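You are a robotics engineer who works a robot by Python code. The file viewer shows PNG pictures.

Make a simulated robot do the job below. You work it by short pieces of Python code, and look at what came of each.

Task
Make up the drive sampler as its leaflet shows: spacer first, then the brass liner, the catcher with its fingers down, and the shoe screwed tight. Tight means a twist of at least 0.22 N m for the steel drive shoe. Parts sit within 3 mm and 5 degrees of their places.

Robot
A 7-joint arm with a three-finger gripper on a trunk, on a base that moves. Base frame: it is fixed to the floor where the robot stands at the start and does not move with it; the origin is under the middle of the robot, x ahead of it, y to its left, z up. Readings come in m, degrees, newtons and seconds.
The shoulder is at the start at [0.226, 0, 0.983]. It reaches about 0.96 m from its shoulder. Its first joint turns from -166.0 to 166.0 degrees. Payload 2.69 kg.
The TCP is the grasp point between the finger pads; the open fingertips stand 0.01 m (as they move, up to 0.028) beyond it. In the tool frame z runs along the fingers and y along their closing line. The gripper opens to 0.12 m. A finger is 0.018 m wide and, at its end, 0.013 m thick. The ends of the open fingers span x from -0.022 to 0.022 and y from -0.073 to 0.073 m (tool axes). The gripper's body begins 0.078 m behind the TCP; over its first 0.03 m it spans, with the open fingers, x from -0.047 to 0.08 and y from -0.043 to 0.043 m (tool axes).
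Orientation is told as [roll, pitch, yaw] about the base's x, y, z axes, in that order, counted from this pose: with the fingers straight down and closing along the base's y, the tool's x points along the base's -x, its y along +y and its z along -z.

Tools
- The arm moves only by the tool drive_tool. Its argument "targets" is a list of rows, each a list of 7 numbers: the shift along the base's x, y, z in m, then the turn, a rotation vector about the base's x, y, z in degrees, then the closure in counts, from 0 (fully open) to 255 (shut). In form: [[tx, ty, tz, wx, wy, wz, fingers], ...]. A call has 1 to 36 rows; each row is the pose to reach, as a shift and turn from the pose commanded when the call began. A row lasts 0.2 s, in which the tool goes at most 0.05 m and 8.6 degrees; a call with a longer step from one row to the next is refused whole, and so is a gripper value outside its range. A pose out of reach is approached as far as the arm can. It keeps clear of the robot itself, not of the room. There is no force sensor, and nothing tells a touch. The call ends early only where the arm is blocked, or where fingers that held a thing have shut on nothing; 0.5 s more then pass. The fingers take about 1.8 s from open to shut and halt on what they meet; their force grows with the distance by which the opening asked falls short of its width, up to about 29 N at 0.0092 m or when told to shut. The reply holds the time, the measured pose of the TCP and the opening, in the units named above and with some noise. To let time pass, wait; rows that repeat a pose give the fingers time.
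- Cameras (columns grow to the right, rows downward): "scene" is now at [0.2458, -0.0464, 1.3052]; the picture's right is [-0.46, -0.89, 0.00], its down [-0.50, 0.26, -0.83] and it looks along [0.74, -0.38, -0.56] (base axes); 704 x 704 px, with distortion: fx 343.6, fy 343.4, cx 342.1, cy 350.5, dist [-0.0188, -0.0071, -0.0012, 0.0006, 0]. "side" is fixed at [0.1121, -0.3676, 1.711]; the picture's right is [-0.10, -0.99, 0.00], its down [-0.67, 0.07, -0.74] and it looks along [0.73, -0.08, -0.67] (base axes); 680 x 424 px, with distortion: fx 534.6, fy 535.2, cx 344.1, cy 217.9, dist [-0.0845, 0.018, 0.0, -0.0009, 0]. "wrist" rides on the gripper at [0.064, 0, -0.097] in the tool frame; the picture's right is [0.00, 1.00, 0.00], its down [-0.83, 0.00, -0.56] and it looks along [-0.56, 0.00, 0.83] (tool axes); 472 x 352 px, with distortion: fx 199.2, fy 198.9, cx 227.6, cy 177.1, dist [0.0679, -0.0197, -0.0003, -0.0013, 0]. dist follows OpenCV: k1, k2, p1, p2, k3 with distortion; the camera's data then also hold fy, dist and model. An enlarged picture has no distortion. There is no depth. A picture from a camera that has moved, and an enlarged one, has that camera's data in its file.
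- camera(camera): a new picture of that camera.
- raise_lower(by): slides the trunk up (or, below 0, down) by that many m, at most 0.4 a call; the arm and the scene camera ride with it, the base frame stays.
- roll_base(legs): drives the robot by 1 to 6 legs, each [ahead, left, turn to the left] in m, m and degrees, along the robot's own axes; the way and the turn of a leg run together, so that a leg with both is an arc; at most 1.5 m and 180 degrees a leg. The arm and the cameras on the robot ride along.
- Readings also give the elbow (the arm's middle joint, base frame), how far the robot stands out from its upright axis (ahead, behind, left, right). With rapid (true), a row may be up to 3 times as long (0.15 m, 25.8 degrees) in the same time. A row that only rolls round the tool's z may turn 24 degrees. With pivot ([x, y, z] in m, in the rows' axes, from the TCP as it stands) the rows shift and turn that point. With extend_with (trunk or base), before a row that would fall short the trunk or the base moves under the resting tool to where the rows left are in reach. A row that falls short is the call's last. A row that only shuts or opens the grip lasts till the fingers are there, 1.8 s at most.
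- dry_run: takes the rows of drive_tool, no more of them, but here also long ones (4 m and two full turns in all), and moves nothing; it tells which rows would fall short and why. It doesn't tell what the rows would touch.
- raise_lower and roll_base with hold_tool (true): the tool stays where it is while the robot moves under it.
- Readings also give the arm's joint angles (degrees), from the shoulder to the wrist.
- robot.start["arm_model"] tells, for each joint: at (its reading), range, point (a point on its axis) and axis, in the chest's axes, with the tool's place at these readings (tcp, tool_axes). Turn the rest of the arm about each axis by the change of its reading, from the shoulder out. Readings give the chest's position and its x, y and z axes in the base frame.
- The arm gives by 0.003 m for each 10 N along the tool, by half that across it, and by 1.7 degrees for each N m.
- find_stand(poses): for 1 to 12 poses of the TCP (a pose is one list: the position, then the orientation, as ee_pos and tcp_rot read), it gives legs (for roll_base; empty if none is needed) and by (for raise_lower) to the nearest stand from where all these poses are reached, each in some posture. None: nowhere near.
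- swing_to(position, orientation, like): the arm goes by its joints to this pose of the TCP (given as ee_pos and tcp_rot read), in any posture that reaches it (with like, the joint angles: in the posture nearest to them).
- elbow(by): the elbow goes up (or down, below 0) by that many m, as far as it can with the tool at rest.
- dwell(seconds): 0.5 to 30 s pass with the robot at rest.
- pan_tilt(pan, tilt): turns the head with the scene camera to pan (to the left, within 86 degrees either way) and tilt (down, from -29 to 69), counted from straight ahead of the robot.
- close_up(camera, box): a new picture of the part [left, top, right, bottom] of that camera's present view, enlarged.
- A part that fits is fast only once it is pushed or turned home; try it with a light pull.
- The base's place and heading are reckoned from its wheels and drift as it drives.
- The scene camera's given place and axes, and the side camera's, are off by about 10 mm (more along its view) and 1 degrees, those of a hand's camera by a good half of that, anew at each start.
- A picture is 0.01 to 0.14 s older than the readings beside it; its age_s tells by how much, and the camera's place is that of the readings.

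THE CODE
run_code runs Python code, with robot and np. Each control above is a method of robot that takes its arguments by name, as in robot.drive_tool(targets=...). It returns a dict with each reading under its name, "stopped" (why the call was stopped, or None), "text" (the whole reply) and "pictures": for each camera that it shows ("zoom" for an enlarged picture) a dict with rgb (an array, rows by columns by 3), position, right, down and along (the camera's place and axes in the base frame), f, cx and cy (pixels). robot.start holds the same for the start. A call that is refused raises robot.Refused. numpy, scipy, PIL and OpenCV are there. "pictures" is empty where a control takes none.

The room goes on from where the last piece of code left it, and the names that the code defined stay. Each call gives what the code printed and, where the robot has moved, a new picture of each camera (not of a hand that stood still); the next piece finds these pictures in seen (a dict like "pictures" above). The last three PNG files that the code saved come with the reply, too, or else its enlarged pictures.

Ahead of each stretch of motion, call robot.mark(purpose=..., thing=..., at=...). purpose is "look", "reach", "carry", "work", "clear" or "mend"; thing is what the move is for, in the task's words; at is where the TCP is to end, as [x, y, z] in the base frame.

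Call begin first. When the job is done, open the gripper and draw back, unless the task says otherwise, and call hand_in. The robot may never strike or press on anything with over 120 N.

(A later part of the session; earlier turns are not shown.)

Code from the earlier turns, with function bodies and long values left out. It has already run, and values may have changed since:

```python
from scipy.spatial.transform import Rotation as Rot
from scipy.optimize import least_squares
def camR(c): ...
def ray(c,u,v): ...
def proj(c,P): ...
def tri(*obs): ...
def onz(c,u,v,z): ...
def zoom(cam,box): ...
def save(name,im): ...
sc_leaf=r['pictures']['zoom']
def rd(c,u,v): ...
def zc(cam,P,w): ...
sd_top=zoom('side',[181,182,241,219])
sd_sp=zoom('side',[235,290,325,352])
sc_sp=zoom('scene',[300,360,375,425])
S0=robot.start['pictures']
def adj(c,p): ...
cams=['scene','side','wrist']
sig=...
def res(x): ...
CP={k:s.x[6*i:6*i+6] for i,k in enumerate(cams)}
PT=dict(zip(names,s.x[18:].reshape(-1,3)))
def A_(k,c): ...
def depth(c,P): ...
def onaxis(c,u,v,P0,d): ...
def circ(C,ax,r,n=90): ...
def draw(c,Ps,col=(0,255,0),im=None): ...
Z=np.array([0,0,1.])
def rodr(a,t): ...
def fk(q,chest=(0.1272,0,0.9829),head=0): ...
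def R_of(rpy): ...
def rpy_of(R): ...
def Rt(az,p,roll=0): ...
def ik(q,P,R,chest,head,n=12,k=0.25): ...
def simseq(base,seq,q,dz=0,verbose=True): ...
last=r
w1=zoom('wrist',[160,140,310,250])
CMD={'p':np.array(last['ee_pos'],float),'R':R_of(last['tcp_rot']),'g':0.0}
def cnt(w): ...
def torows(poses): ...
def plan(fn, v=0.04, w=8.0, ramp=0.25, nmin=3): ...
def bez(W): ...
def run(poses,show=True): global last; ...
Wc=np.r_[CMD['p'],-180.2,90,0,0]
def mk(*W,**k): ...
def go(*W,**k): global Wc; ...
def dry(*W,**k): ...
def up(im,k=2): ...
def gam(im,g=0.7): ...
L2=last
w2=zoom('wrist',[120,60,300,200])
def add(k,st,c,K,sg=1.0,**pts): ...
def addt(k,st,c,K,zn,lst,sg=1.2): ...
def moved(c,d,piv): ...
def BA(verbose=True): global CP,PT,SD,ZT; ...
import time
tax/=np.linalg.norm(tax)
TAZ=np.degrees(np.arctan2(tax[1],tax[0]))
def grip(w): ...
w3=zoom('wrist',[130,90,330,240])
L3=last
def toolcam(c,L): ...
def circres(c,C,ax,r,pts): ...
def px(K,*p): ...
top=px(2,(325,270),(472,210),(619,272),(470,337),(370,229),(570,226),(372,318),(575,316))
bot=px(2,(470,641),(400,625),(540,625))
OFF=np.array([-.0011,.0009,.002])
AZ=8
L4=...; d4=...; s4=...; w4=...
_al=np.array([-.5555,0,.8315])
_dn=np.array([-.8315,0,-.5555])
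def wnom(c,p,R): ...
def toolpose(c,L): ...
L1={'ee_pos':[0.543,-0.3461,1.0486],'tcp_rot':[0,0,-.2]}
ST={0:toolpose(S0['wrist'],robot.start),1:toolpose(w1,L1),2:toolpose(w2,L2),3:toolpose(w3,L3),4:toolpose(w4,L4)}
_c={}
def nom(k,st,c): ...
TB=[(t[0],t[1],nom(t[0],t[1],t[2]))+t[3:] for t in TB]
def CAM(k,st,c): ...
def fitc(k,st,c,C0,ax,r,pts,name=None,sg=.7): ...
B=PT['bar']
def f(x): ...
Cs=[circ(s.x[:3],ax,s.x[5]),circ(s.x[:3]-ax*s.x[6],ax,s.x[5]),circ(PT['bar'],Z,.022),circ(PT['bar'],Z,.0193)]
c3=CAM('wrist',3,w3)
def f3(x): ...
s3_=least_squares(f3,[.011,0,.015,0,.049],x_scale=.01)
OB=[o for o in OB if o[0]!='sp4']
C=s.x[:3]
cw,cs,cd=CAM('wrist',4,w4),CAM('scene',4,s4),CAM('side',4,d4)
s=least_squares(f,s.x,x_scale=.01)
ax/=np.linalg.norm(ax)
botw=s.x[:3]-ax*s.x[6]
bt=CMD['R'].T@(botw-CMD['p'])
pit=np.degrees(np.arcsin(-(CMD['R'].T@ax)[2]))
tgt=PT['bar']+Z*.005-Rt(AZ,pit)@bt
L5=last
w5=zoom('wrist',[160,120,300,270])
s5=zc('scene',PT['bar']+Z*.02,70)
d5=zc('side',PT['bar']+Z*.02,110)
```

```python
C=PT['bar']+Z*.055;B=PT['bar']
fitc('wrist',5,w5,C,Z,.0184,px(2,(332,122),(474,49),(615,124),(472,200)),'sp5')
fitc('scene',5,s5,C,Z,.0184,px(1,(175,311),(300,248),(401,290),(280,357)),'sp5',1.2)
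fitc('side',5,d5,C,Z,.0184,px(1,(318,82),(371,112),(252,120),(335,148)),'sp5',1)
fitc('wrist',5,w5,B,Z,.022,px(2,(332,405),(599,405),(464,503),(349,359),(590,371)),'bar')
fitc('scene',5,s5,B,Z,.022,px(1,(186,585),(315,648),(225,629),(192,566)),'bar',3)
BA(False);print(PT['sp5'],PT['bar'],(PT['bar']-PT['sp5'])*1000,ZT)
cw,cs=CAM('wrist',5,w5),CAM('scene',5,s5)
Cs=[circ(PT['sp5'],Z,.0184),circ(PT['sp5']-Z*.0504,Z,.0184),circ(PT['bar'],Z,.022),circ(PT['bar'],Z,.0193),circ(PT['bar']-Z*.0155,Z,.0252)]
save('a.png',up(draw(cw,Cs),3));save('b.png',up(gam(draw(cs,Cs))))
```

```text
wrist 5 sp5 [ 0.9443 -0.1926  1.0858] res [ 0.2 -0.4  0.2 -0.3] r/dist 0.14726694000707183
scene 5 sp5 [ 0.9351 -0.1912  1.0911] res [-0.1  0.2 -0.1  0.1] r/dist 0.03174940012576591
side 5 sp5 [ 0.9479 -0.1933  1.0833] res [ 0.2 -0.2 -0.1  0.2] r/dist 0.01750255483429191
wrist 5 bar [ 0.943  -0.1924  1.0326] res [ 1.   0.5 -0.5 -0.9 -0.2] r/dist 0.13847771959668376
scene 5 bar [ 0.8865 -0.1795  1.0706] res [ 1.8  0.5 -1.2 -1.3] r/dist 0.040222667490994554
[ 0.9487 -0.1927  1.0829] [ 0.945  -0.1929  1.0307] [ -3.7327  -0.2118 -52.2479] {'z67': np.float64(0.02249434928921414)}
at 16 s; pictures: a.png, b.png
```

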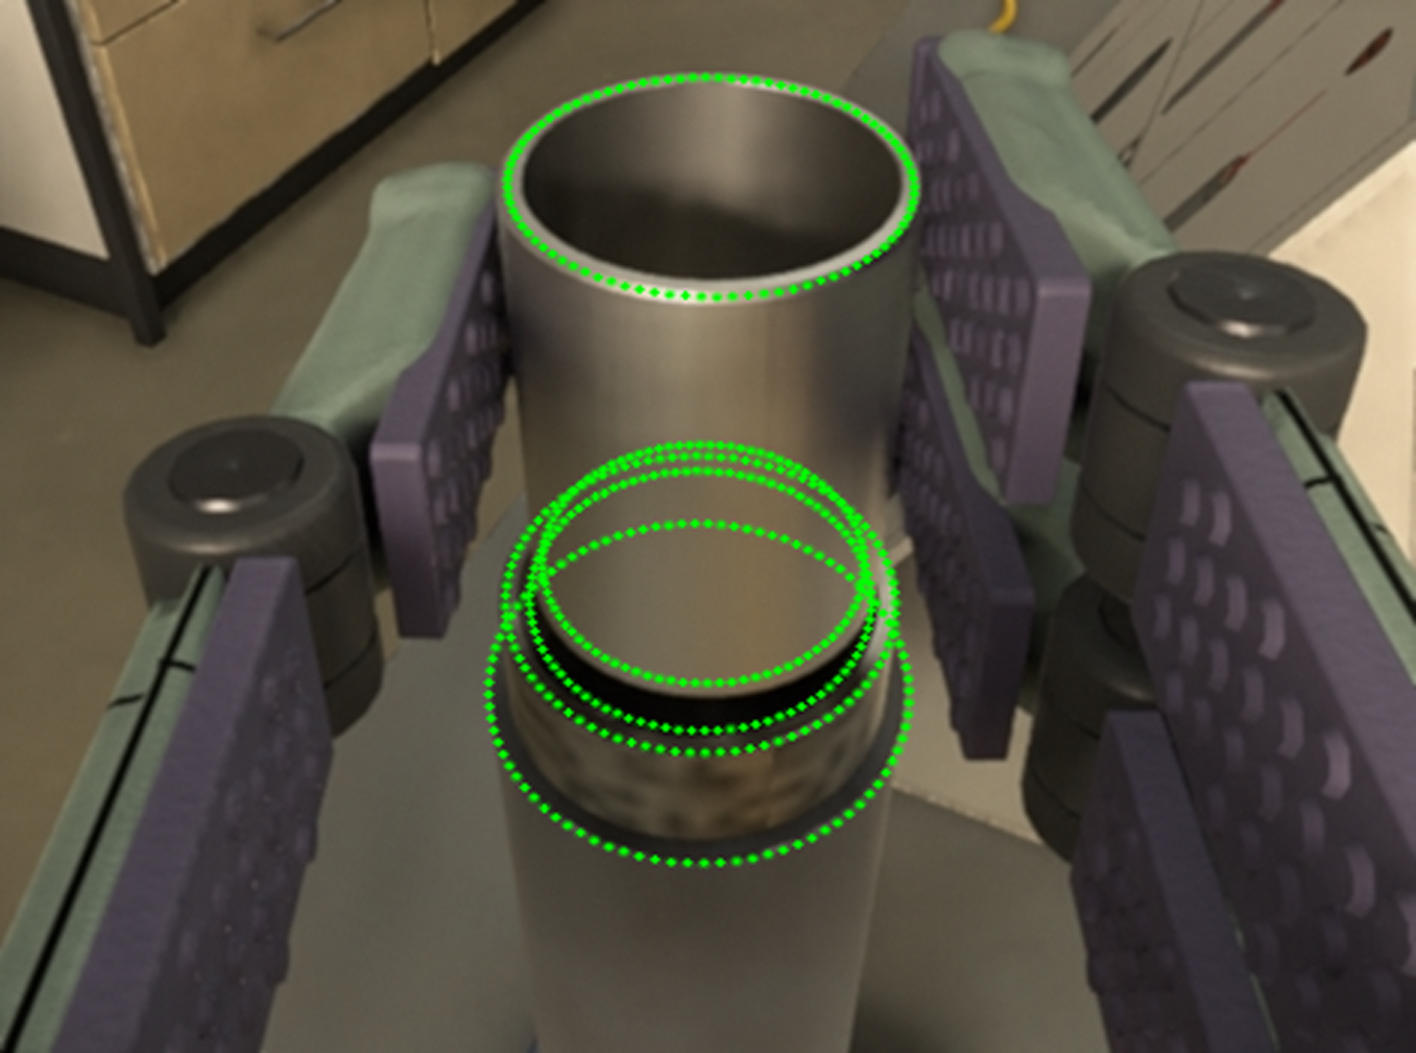

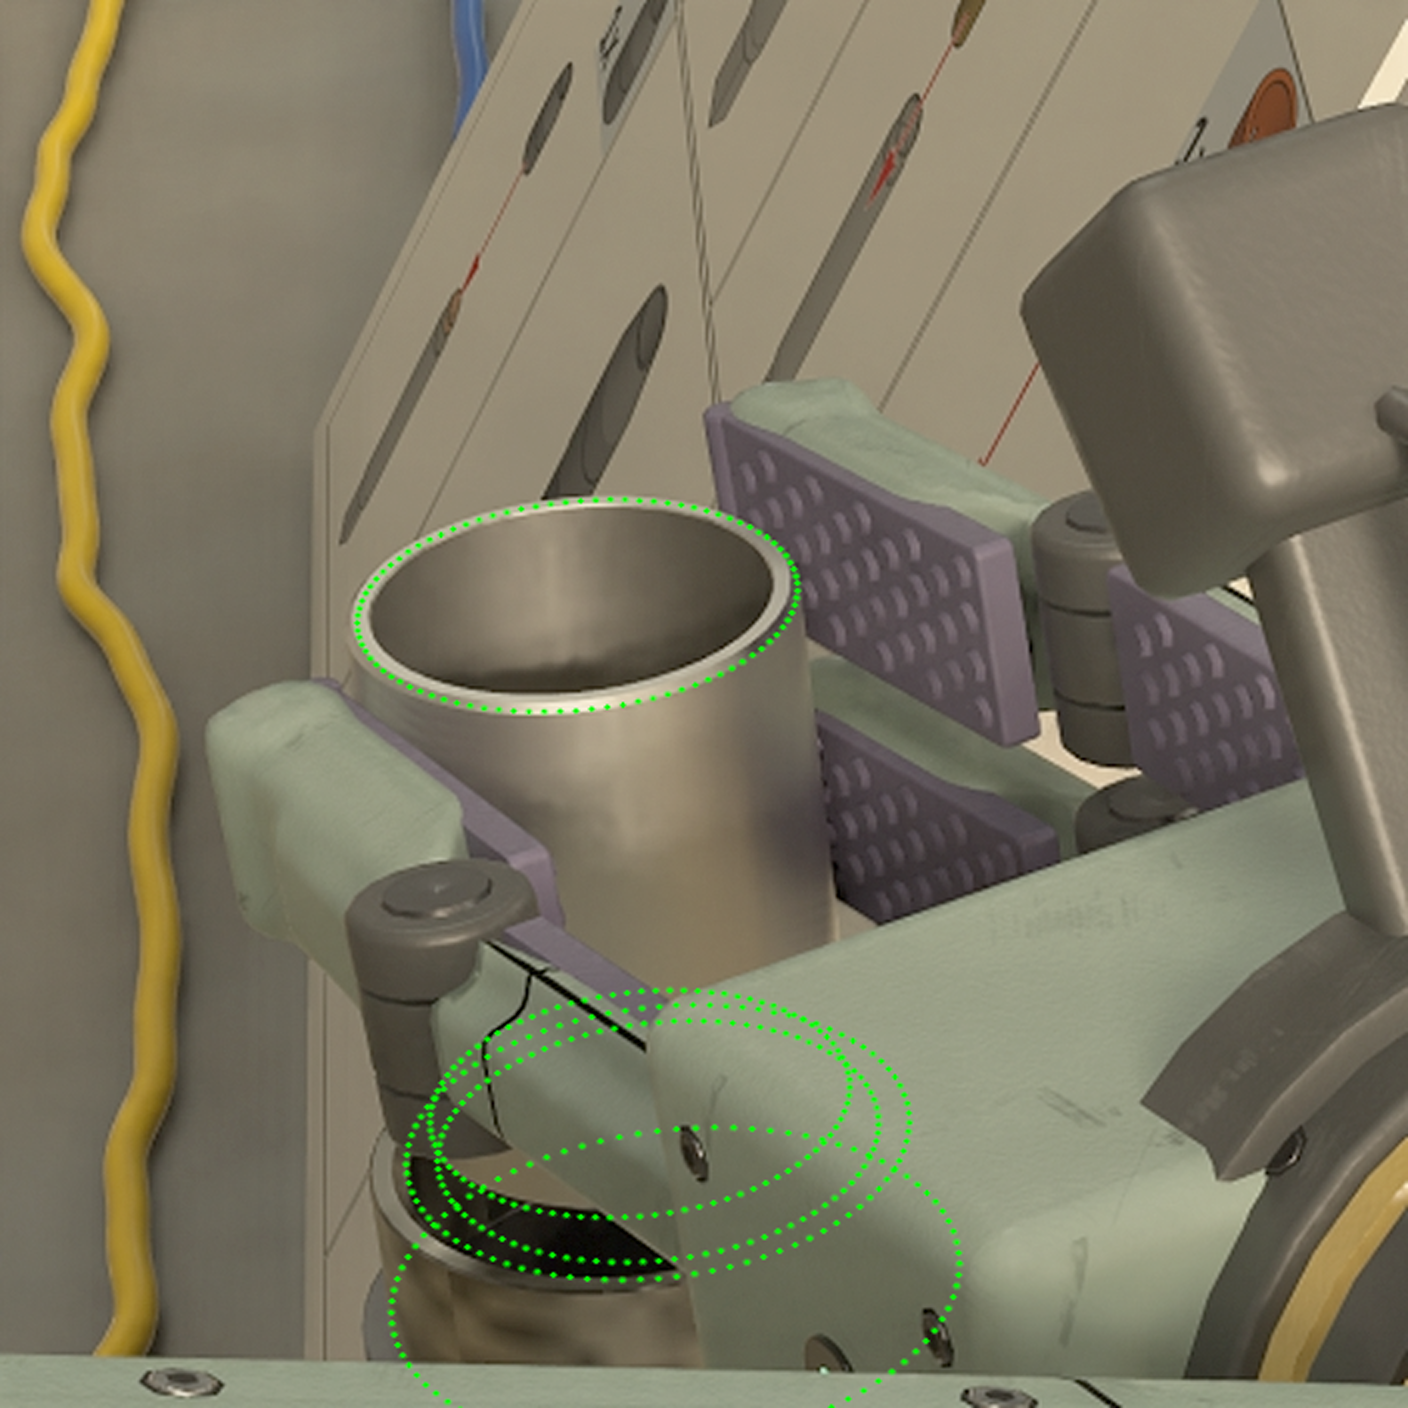

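```python
def cres(c,C,ax,r,pts):
    R=camR(c);C=R.T@(C-c['position']);n=R.T@ax/np.linalg.norm(ax);k=C@n
    M=k*np.eye(3)-np.outer(C,n);Q=M.T@M-r*r*np.outer(n,n)
    d=np.c_[(pts[:,0]-c['cx'])/c['f'],(pts[:,1]-c['cy'])/c['f'],np.ones(len(pts))];g=d@Q
    return (g*d).sum(1)/(2*np.linalg.norm(g[:,:2],axis=1))*c['f']
OB=[o for o in OB if o[0] not in('bar','sp4','sp5')]
XP={'bar':np.array([.945,-.193,1.03]),'rn':np.array([.0222]),'rt':np.array([.0186]),'sp':np.array([.0128,0,.0158,0,-.135,.05]),'sp3':np.array([.014,0,.011])}
def unit(v): v=np.array(v,float);return v/np.linalg.norm(v)
BARO=[('wrist',4,w4,px(2,(331,490),(596,492),(462,586),(362,429),(566,433)),.7),('scene',4,s4,px(1,(176,565),(305,627),(210,524),(215,608)),1.5),
('side',0,sd_top,px(1,(205,170),(352,70),(467,135),(315,235)),1),('scene',0,sc_leaf,px(1,(152,540),(286,533),(222,511),(215,563)),1),
('wrist',5,w5,px(2,(332,405),(599,405),(464,503),(349,359),(590,371)),.7),('scene',5,s5,px(1,(186,585),(315,648),(225,629),(192,566)),1.5)]
wt=px(2,(332,122),(474,49),(615,124),(472,200));wb=px(2,(470,465),(400,447),(540,448))
SPO=[('wrist',4,w4,wt,.6,0),('wrist',4,w4,wb,.7,1),('wrist',5,w5,wt,.6,0),('scene',4,s4,px(1,(156,218),(265,154),(379,213),(268,281)),1,0),('side',4,d4,px(1,(239,79),(360,74),(302,34),(298,119)),1,0),
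('scene',5,s5,px(1,(175,311),(300,248),(401,290),(280,357)),1,0),('side',5,d5,px(1,(318,82),(371,112),(252,120),(335,148)),1,0),('scene',5,s5,px(2,(448,1168),(500,1196),(570,1209)),1.2,1)]
def ex1(X,cam,tool,P):
    r=[cres(cam(k,st,c),X['bar'],Z,X['rn'][0],p)/sg for k,st,c,p,sg in BARO]
    x=X['sp']
    for k,st,c,p,sg,e in SPO:
        p0,R=tool(st);a=R@unit([1,x[3],x[4]]);r.append(cres(cam(k,st,c),p0+R@x[:3]-a*x[5]*e,a,X['rt'][0],p)/sg)
    p0,R=tool(3);C=p0+R@X['sp3'];r+=[cres(cam('wrist',3,w3),C,tax,X['rt'][0],top)/.7,cres(cam('wrist',3,w3),C-tax*x[5],tax,X['rt'][0],bot)/.7]
    r+=[cres(cam('side',0,sd_sp),P['spn'],tax,X['rt'][0],px(1,(359,295),(492,305),(420,261),(430,343))),cres(cam('scene',0,sc_sp),P['spn'],tax,X['rt'][0],px(1,(425,362),(585,325),(525,276),(485,411))),
        cres(cam('wrist',2,w2),P['spn']+tax*x[5],tax,X['rt'][0],px(3,(768,490),(1085,495),(925,437),(925,548))),cres(cam('wrist',2,w2),P['spn'],tax,X['rt'][0],px(3,(910,912),(850,903),(975,904)))]
    return np.concatenate(r)
EX=[ex1]
def BA(verbose=True):
    global CP,PT,SD,ZT,XP,COV
    from collections import Counter
    cn=Counter(o[0] for o in OB); names=[n for n in cn if cn[n]>1]
    sts=[(k,s) for k in('scene','wrist') for s in sorted(ST)]; zn=sorted({t[7] for t in TB});xn=list(XP)
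    def unpack(x):
        cp={k:x[6*i:6*i+6] for i,k in enumerate(cams)};odo=x[18:21];i=21
        sd=dict(zip(sts,x[i:i+6*len(sts)].reshape(-1,6)));i+=6*len(sts)
        zz=dict(zip(zn,x[i:i+len(zn)]));i+=len(zn);X={}
        for n in xn: X[n]=x[i:i+len(XP[n])];i+=len(XP[n])
        return cp,odo,sd,zz,X,dict(zip(names,x[i:].reshape(-1,3)))
    def res(x,lab=False):
        cp,odo,sd,zz,X,P=unpack(x);r=[];cache={};labs=[]
        def cam0(k,st,c):
            if id(c) not in cache:
                d=adj(c,cp[k])
                if k!='side':
                    d=moved(d,sd[k,st],ST[st][0] if k=='wrist' else d['position'])
                    if st==0: d=moved(d,np.r_[odo[:2],0,0,0,odo[2]],np.zeros(3))
                cache[id(c)]=d
            return cache[id(c)]
        cam=lambda k,st,c:cam0(k,st,nom(k,st,c))
        def tool(st): d=sd['wrist',st];return ST[st][0]+d[:3],Rot.from_rotvec(d[3:]).as_matrix()@ST[st][1]
        for n,k,st,c,u,v,sg in OB:
            if n in P: r+=list((proj(cam0(k,st,c),P[n])[0]-[u,v])/sg);labs.append((n,k,st))
        for k,st,c,u,v,x_,y_,z_,sg in TB:
            p0,R=tool(st);r+=list((proj(cam0(k,st,c),p0+R@[x_,y_,zz[z_]])[0]-[u,v])/sg);labs.append(((x_,y_),k,st))
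        if lab: return [(l,np.round(e,1)) for l,e in zip(labs,np.reshape(r,(-1,2))) if np.abs(e).max()>2],[e(X,cam,tool,P).round(1) for e in EX]
        for e in EX: r+=list(e(X,cam,tool,P))
        for k in cams: r+=list(cp[k]/sig[k])
        r+=list(odo/[.004,.004,.005])
        for s in sts: r+=list(sd[s]/np.r_[[.0006 if s[0]=='wrist' else .001]*3,[.0015]*3])
        zs=np.array([P[n][2] for n in names if n[0]=='r' and n[1].isdigit()]); r+=list((zs-zs.mean())/0.0003)
        r+=[(P['tFL'][2]-P['tFR'][2])/.0004]
        return np.array(r)
    x0=np.r_[np.concatenate([CP[k] for k in cams]),np.zeros(3),np.concatenate([SD.get(s,np.zeros(6)) for s in sts]),[.024]*len(zn),np.concatenate([XP[n] for n in xn]),np.concatenate([PT[n] if n in PT else tri(*[(A_(o[1],o[3]),o[4],o[5]) for o in OB if o[0]==n])[0] for n in names])]
    s=least_squares(res,x0,x_scale=0.01,max_nfev=5)
    CP,odo,SD,ZT,XP,PT=unpack(s.x)
    if verbose:
        print(s.cost,odo,ZT,XP);[print(k,np.r_[v[:3]*1000,np.degrees(v[3:])].round(2)) for k,v in list(CP.items())+[i for i in SD.items() if i[0][0]=='wrist']];print(res(s.x,True))
def TOOL(st): d=SD.get(('wrist',st),np.zeros(6));return ST[st][0]+d[:3],Rot.from_rotvec(d[3:]).as_matrix()@ST[st][1]
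t=time.time();BA();print(time.time()-t)
p0,R=TOOL(5);x=XP['sp'];a=R@unit([1,x[3],x[4]]);topw=p0+R@x[:3];botw=topw-a*x[5];print(a,topw,botw,(XP['bar']-botw)*1000)
cw,cs=CAM('wrist',5,w5),CAM('scene',5,s5)
Cs=[circ(topw,a,XP['rt'][0]),circ(botw,a,XP['rt'][0]),circ(XP['bar'],Z,XP['rn'][0]),circ(XP['bar'],Z,.0195),circ(XP['bar']-Z*.0155,Z,.025)]
save('a.png',up(draw(cw,Cs),3));save('b.png',up(gam(draw(cs,Cs))))
```

```text
97.02985894276506 [-0.0023  0.002  -0.0031] {'z67': np.float64(0.022291024825638682)} {'bar': array([ 0.9455, -0.1928,  1.0301]), 'rn': array([0.0225]), 'rt': array([0.0187]), 'sp': array([ 0.0127, -0.0001,  0.0157, -0.0023, -0.1248,  0.0491]), 'sp3': array([ 0.013 , -0.0003,  0.012 ])}
scene [  4.87 -18.23   6.21   0.34   0.12   0.15]
side [-1.77  5.36  9.6   0.09  0.16  0.35]
wrist [-1.77  1.13 -1.91  0.47  0.01 -0.11]
('wrist', 0) [ 0.02  0.08  0.08 -0.02 -0.01  0.02]
('wrist', 1) [ 0.15  0.72  0.24  0.04 -0.03 -0.02]
('wrist', 2) [-0.22  0.09 -0.12 -0.   -0.01  0.  ]
('wrist', 3) [ 0.08 -0.79 -0.27 -0.01  0.   -0.01]
('wrist', 4) [-0.28  0.72  0.02 -0.04 -0.01  0.01]
('wrist', 5) [ 0.17 -0.74 -0.03  0.03 -0.06 -0.  ]
([], [array([-0. ,  0. , -2.4, -0.8, -1.8,  1.3,  1. , -3.3, -2.8,  1. ,  0.8, -0.1, -0.2,  2.3,  3.6,  1.2,  1.7,  1.2,  0.6,  0.2, -1.9, -0.8,  1.4,
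        1.6, -2. ,  0.9, -0.7,  0.9, -0.6, -0.4,  0.9,  1.2,  0.7, -0.7,  0.9, -0.6, -0.4, -1.8,  0.7, -3.2, -0.3, -1.4, -0.6,  0.2,  0.8, -0.2,
        0.9,  1.2,  1.2,  0.1, -1.1, -1.3,  0.3,  1.3,  0.3, -0.7,  0.6,  0.2,  0.6,  1.2, -1.1,  0.8,  0.2, -1.3,  0.1, -0.3, -0.2,  0.3,  2. ,
        1.3,  2.5,  0.4,  0.3,  0.9,  1.3,  1.1, -0.4, -0.3,  2.1, -0.5, -0.3, -1.2])])
5.347289323806763
[0.0111 0.009  0.9999] [ 0.9449 -0.1933  1.0853] [ 0.9444 -0.1938  1.0361] [ 1.1434  0.9289 -6.0538]
at 16 s; pictures: a.png, b.png
```

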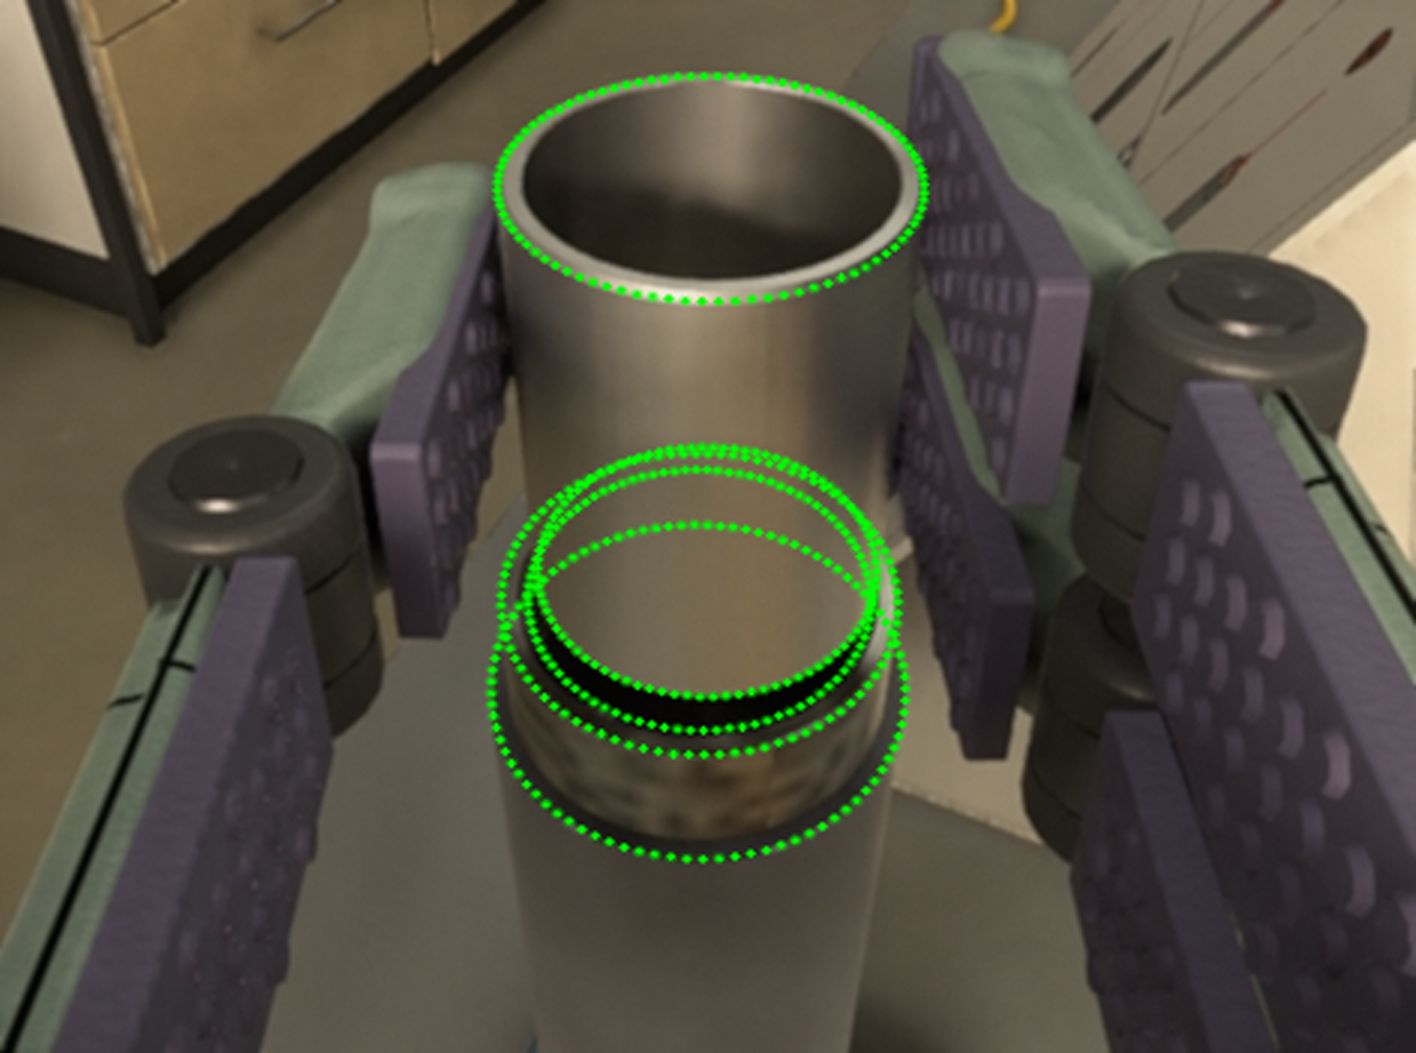

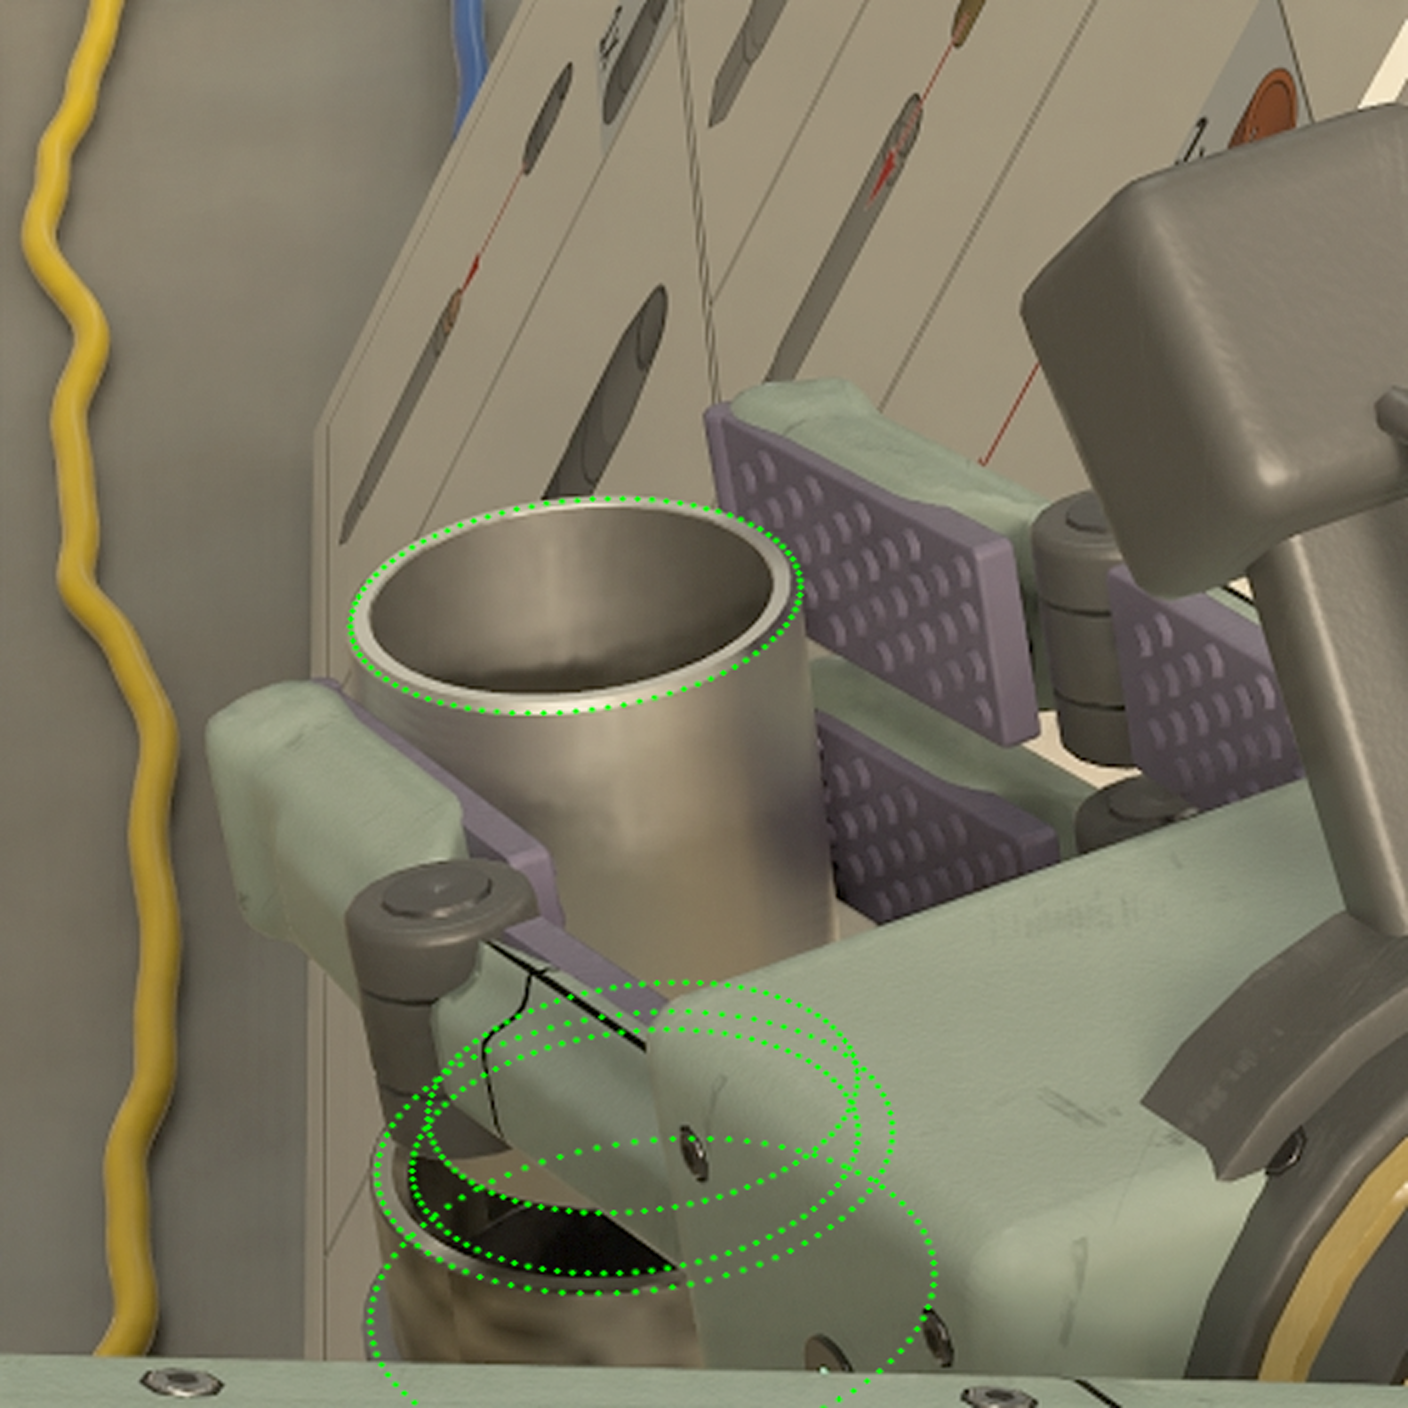

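```python
bt=CMD['R'].T@(botw-CMD['p']); pit=7.3
t0=XP['bar']-Rt(AZ,pit)@bt-[0,.0002,0]
go([*(t0+Z*.004),AZ,pit,0,Wc[6]],[*(t0+Z*.001),AZ,pit,0,Wc[6]],[*(t0-Z*.011),AZ,pit,0,Wc[6]],v=.004);L6=last
w6=zoom('wrist',[160,120,300,270]); s6=zc('scene',XP['bar']+Z*.02,70)
save('a.png',up(gam(w6['rgb']),2));save('b.png',gam(s6['rgb']))
```

```text
n 7 stopped None pos [0.9286, -0.1942, 1.0577] err mm [-0.6  1.2  1.7] deg [-0.06 -0.21 -0.19] w 0.0377 q [-27.9, 113.9, 91.9, 129.9, 150.4, 104.1, -109.1] elb [0.7214, 0.1213, 1.1798] chest [0.3118, 0.0006, 1.035]
at 17 s; pictures: scene, wrist, side, a.png, b.png
```

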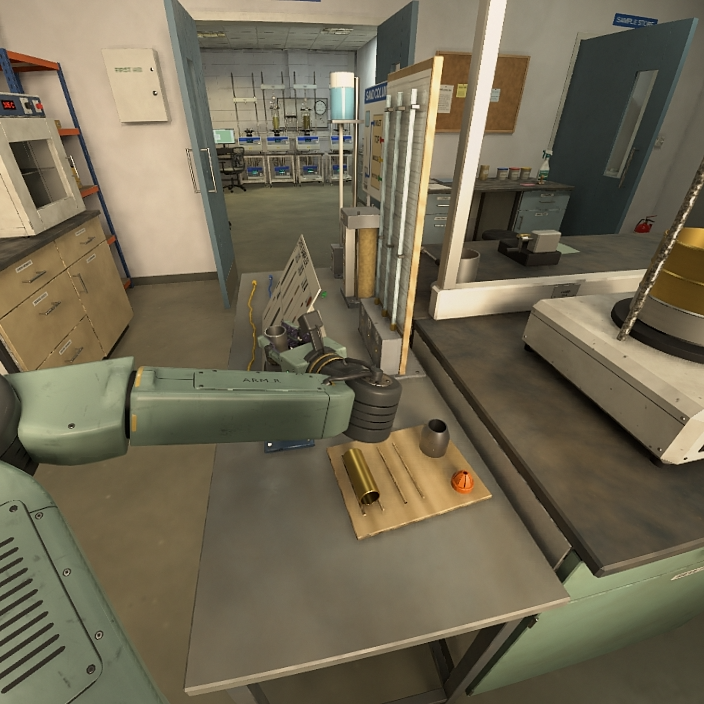

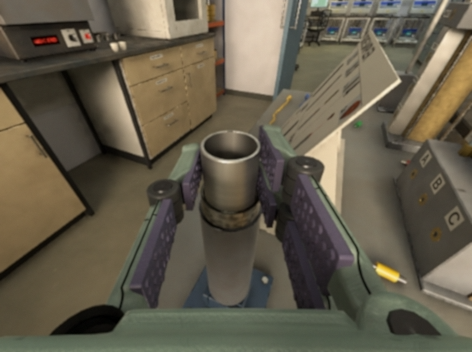

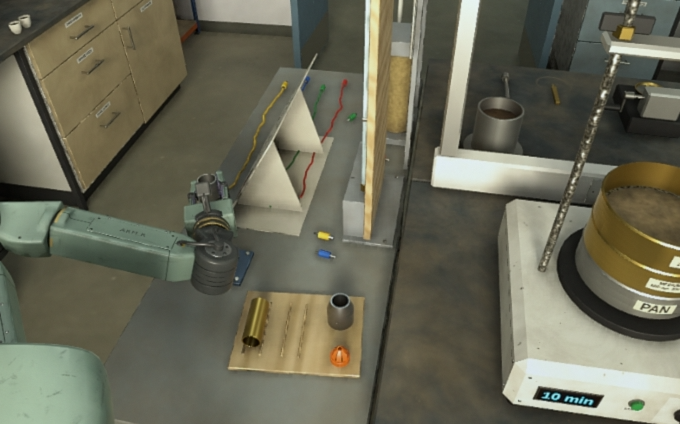

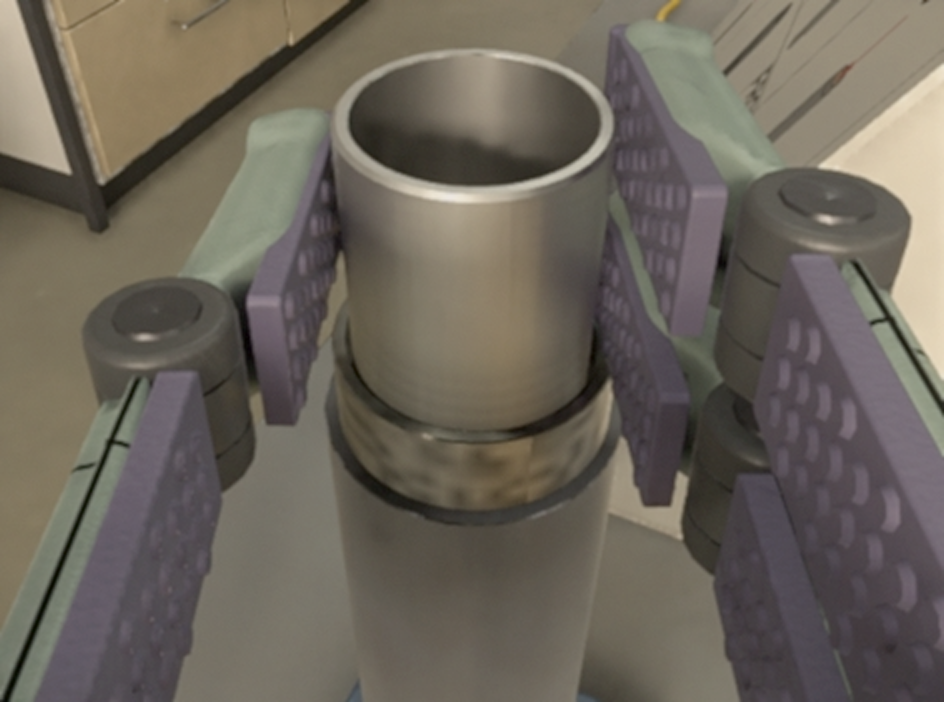

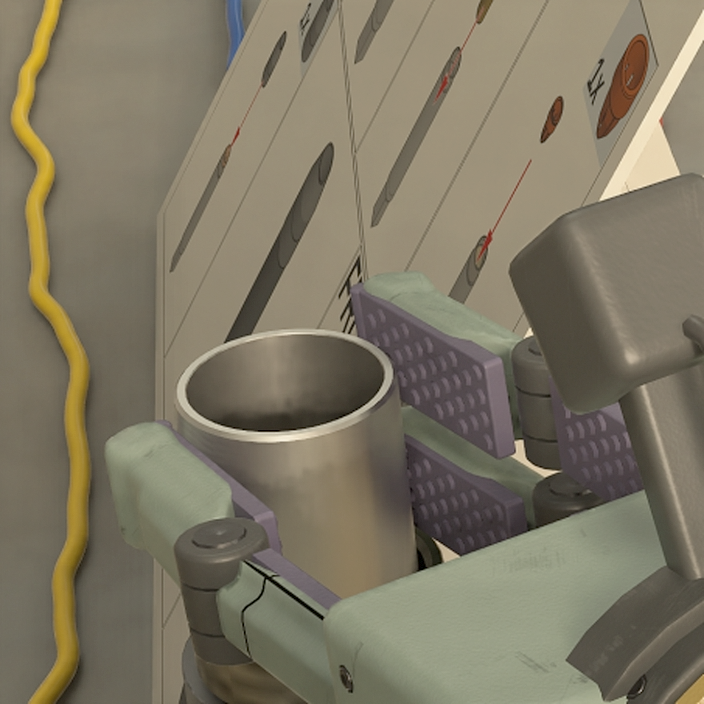

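```python
INS_CMD=dict(CMD);ST6=toolpose(w6,L6)
robot.mark(purpose='clear',thing='spacer',at=list(map(float,last['ee_pos'])))
grip(0.058)
w7=zoom('wrist',[160,120,300,270]);save('a.png',up(gam(w7['rgb'],.6),2))
```

```text
n 1 stopped None pos [0.9286, -0.1942, 1.0576] err mm [-0.6  1.2  1.6] deg [-0.06 -0.21 -0.19] w 0.0579 q [-27.9, 113.8, 91.9, 129.9, 150.4, 104.1, -109.1] elb [0.7214, 0.1213, 1.1798] chest [0.3117, 0.0006, 1.035]
at 18 s; pictures: scene, wrist, side, a.png
```

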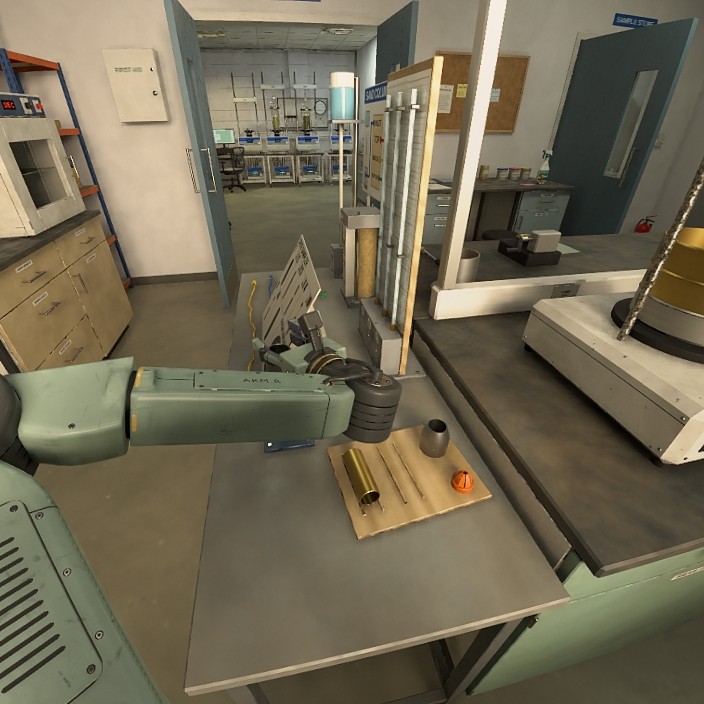

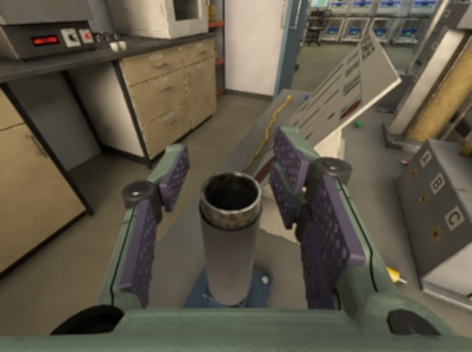

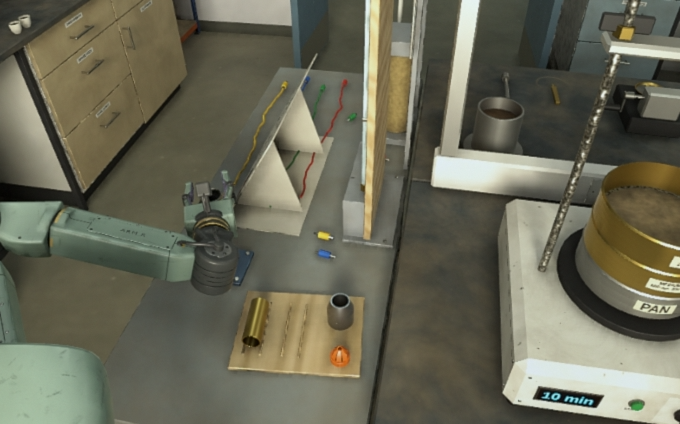

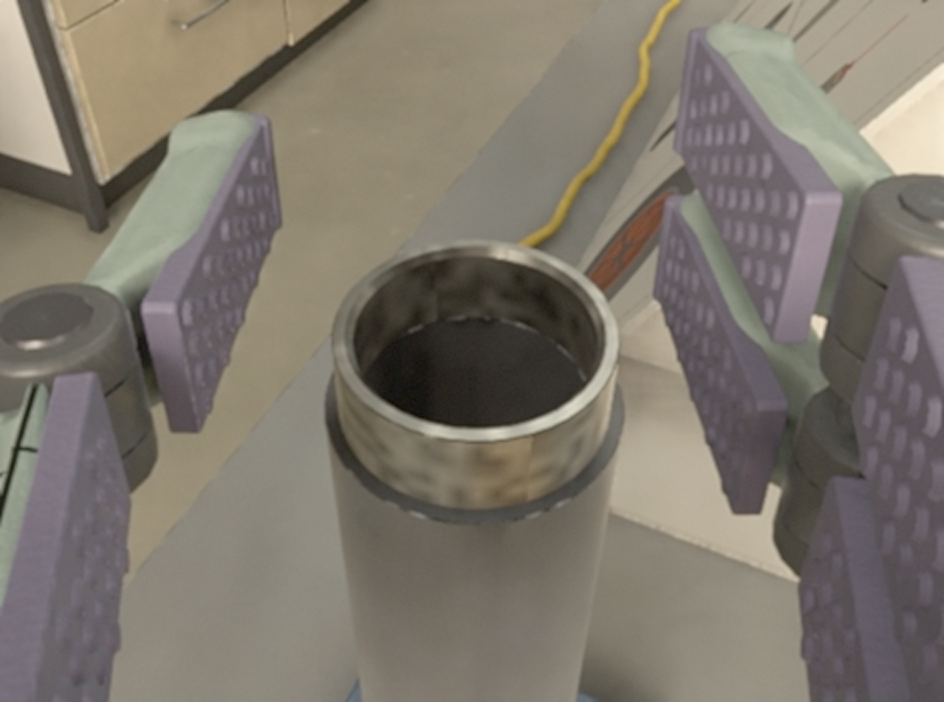

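```python
ST[6]=ST6
BARO.append(('wrist',6,w7,px(2,(331,338),(476,241),(619,338),(474,441)),.6))
SPO.append(('wrist',6,w6,wt,.6,0));SPO.append(('scene',6,s6,px(1,(176,395),(300,328),(399,372),(280,443)),1,0))
BA(False);print(XP,ZT,PT['lin'],PT['r2n'],PT['tFL'])
c=CAM('wrist',2,w2)
LL=least_squares(lambda x:cres(c,PT['lin']+tax*x[0],tax,XP['rt'][0],px(3,(82,303),(438,280),(300,248),(220,334))),[.09]);print(LL.x,LL.fun);LLEN=LL.x[0]
g=PT['lin']+tax*(LLEN/2+.005); g[2]=0.860
W=[[0.87,-0.205,1.085,3,22,0,Wc[6]],[*(g-OFF+[0,0,.12]),TAZ,90,0,Wc[6]],[*(g-OFF+[0,0,.04]),TAZ,90,0,Wc[6]],[*(g-OFF),TAZ,90,0,Wc[6]]]
P=mk(*W,v=.035);print(np.array([p for p,R,_ in P]).round(3))
t=robot.dry_run(targets=torows(P))['text'];print(t)
if 'every row' in t:
    robot.mark(purpose='reach',thing='brass liner',at=list(map(float,g)))
    r=go(*W,v=.035)
    w8=zoom('wrist',[130,70,330,260]); s8=zc('scene',g,117);L8=last
    save('a.png',up(gam(w8['rgb']),2));save('b.png',gam(s8['rgb']))
```

```text
{'bar': array([ 0.9454, -0.1927,  1.0301]), 'rn': array([0.0225]), 'rt': array([0.0187]), 'sp': array([ 0.0127, -0.0001,  0.0158, -0.0056, -0.1263,  0.0492]), 'sp3': array([ 0.0129, -0.0003,  0.0121])} {'z67': np.float64(0.022289154669864284)} [ 0.7204 -0.2553  0.8493] [ 0.7008 -0.2695  0.8328] [ 0.8644 -0.2442  0.829 ]
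[0.0926] [-0.8515  0.6966  1.4394  1.4416]
[[ 0.925 -0.196  1.058]
 [ 0.914 -0.198  1.062]
 [ 0.899 -0.202  1.066]
 [ 0.88  -0.208  1.066]
 [ 0.863 -0.214  1.061]
 [ 0.848 -0.221  1.054]
 [ 0.835 -0.227  1.045]
 [ 0.823 -0.234  1.033]
 [ 0.811 -0.241  1.021]
 [ 0.8   -0.248  1.006]
 [ 0.789 -0.255  0.989]
 [ 0.777 -0.262  0.966]
 [ 0.772 -0.266  0.932]
 [ 0.772 -0.266  0.9  ]
 [ 0.772 -0.266  0.877]
 [ 0.772 -0.266  0.863]
 [ 0.772 -0.266  0.858]]
every row is in reach
n 17 stopped None pos [0.7719, -0.2633, 0.86] err mm [-0.1  2.3  2. ] deg [-0.08  0.12 -0.02] w 0.0579 q [-21.3, 95.8, 84.6, 114.1, 82.4, 92.4, -82.7] elb [0.756, 0.0967, 1.0751] chest [0.3117, 0.0012, 1.0349]
at 22 s; pictures: scene, wrist, side, a.png, b.png
```

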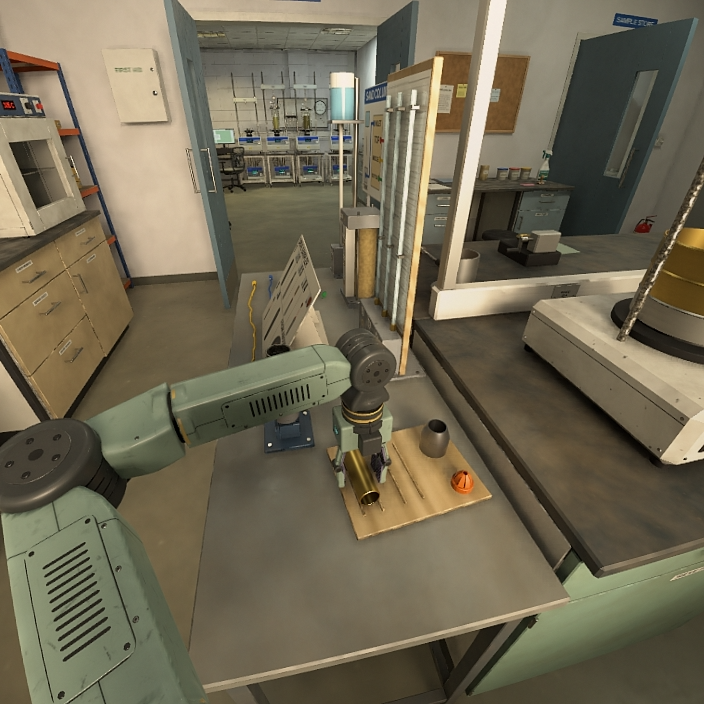

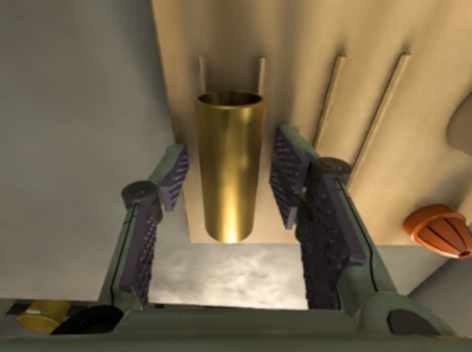

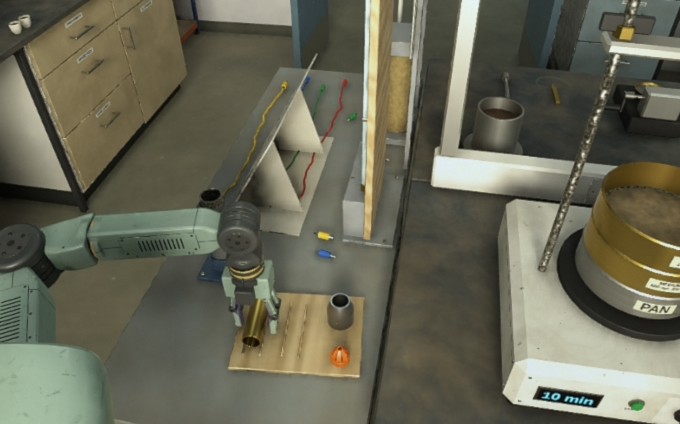

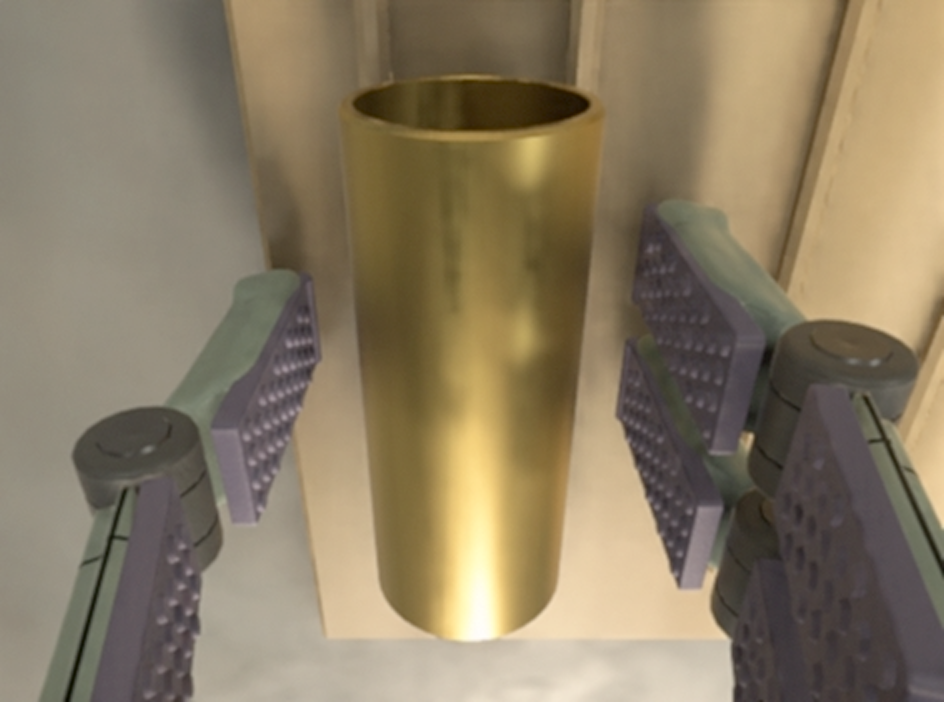

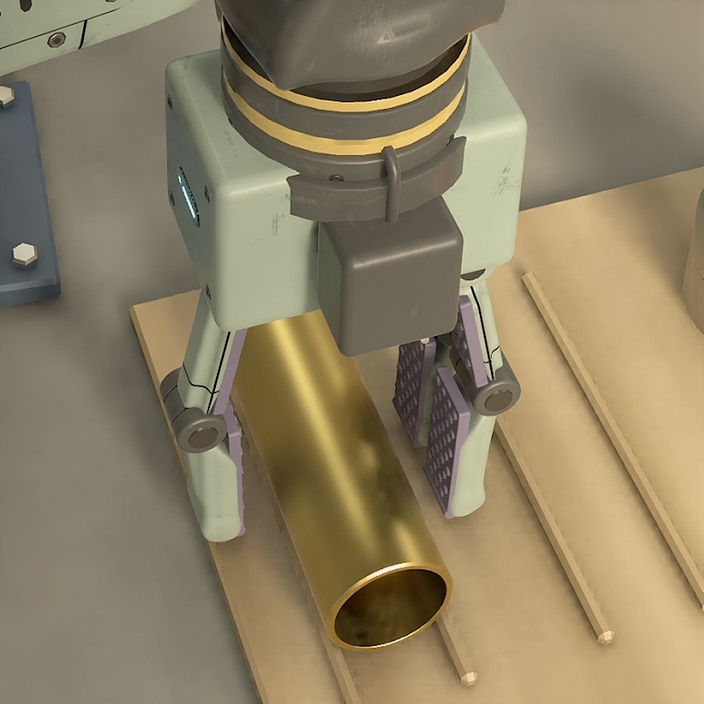

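```python
r=grip(0.0);print(r['time_s'])
w9=zoom('wrist',[130,70,330,260]); s9=zc('scene',g-Z*.015,60)
robot.mark(purpose='carry',thing='brass liner',at=[0.933,-0.195,1.056])
r=go([*(CMD['p']+Z*.04),TAZ,90,0,255],v=.015);L10=last
w10=zoom('wrist',[130,70,330,260])
save('a.png',up(gam(np.hstack([w9['rgb'][:,100:380],w10['rgb'][:,100:380]])),2));save('b.png',gam(s9['rgb']))
```

```text
n 1 stopped None pos [0.7706, -0.265, 0.8599] err mm [-1.4  0.6  1.9] deg [-0.12 -0.08 -0.02] w 0.037 q [-21.2, 95.9, 84.6, 114.1, 82.4, 92.4, -82.9] elb [0.7576, 0.0938, 1.0769] chest [0.3116, 0.0013, 1.0349]
23.2
n 5 stopped None pos [0.77, -0.2655, 0.8998] err mm [-2.   0.1  1.8] deg [-0.02 -0.1  -0.02] w 0.037 q [-21.0, 98.1, 80.1, 112.8, 78.8, 95.8, -82.6] elb [0.7555, 0.0927, 1.0898] chest [0.3118, 0.0012, 1.0352]
at 25 s; pictures: scene, wrist, side, a.png, b.png
```

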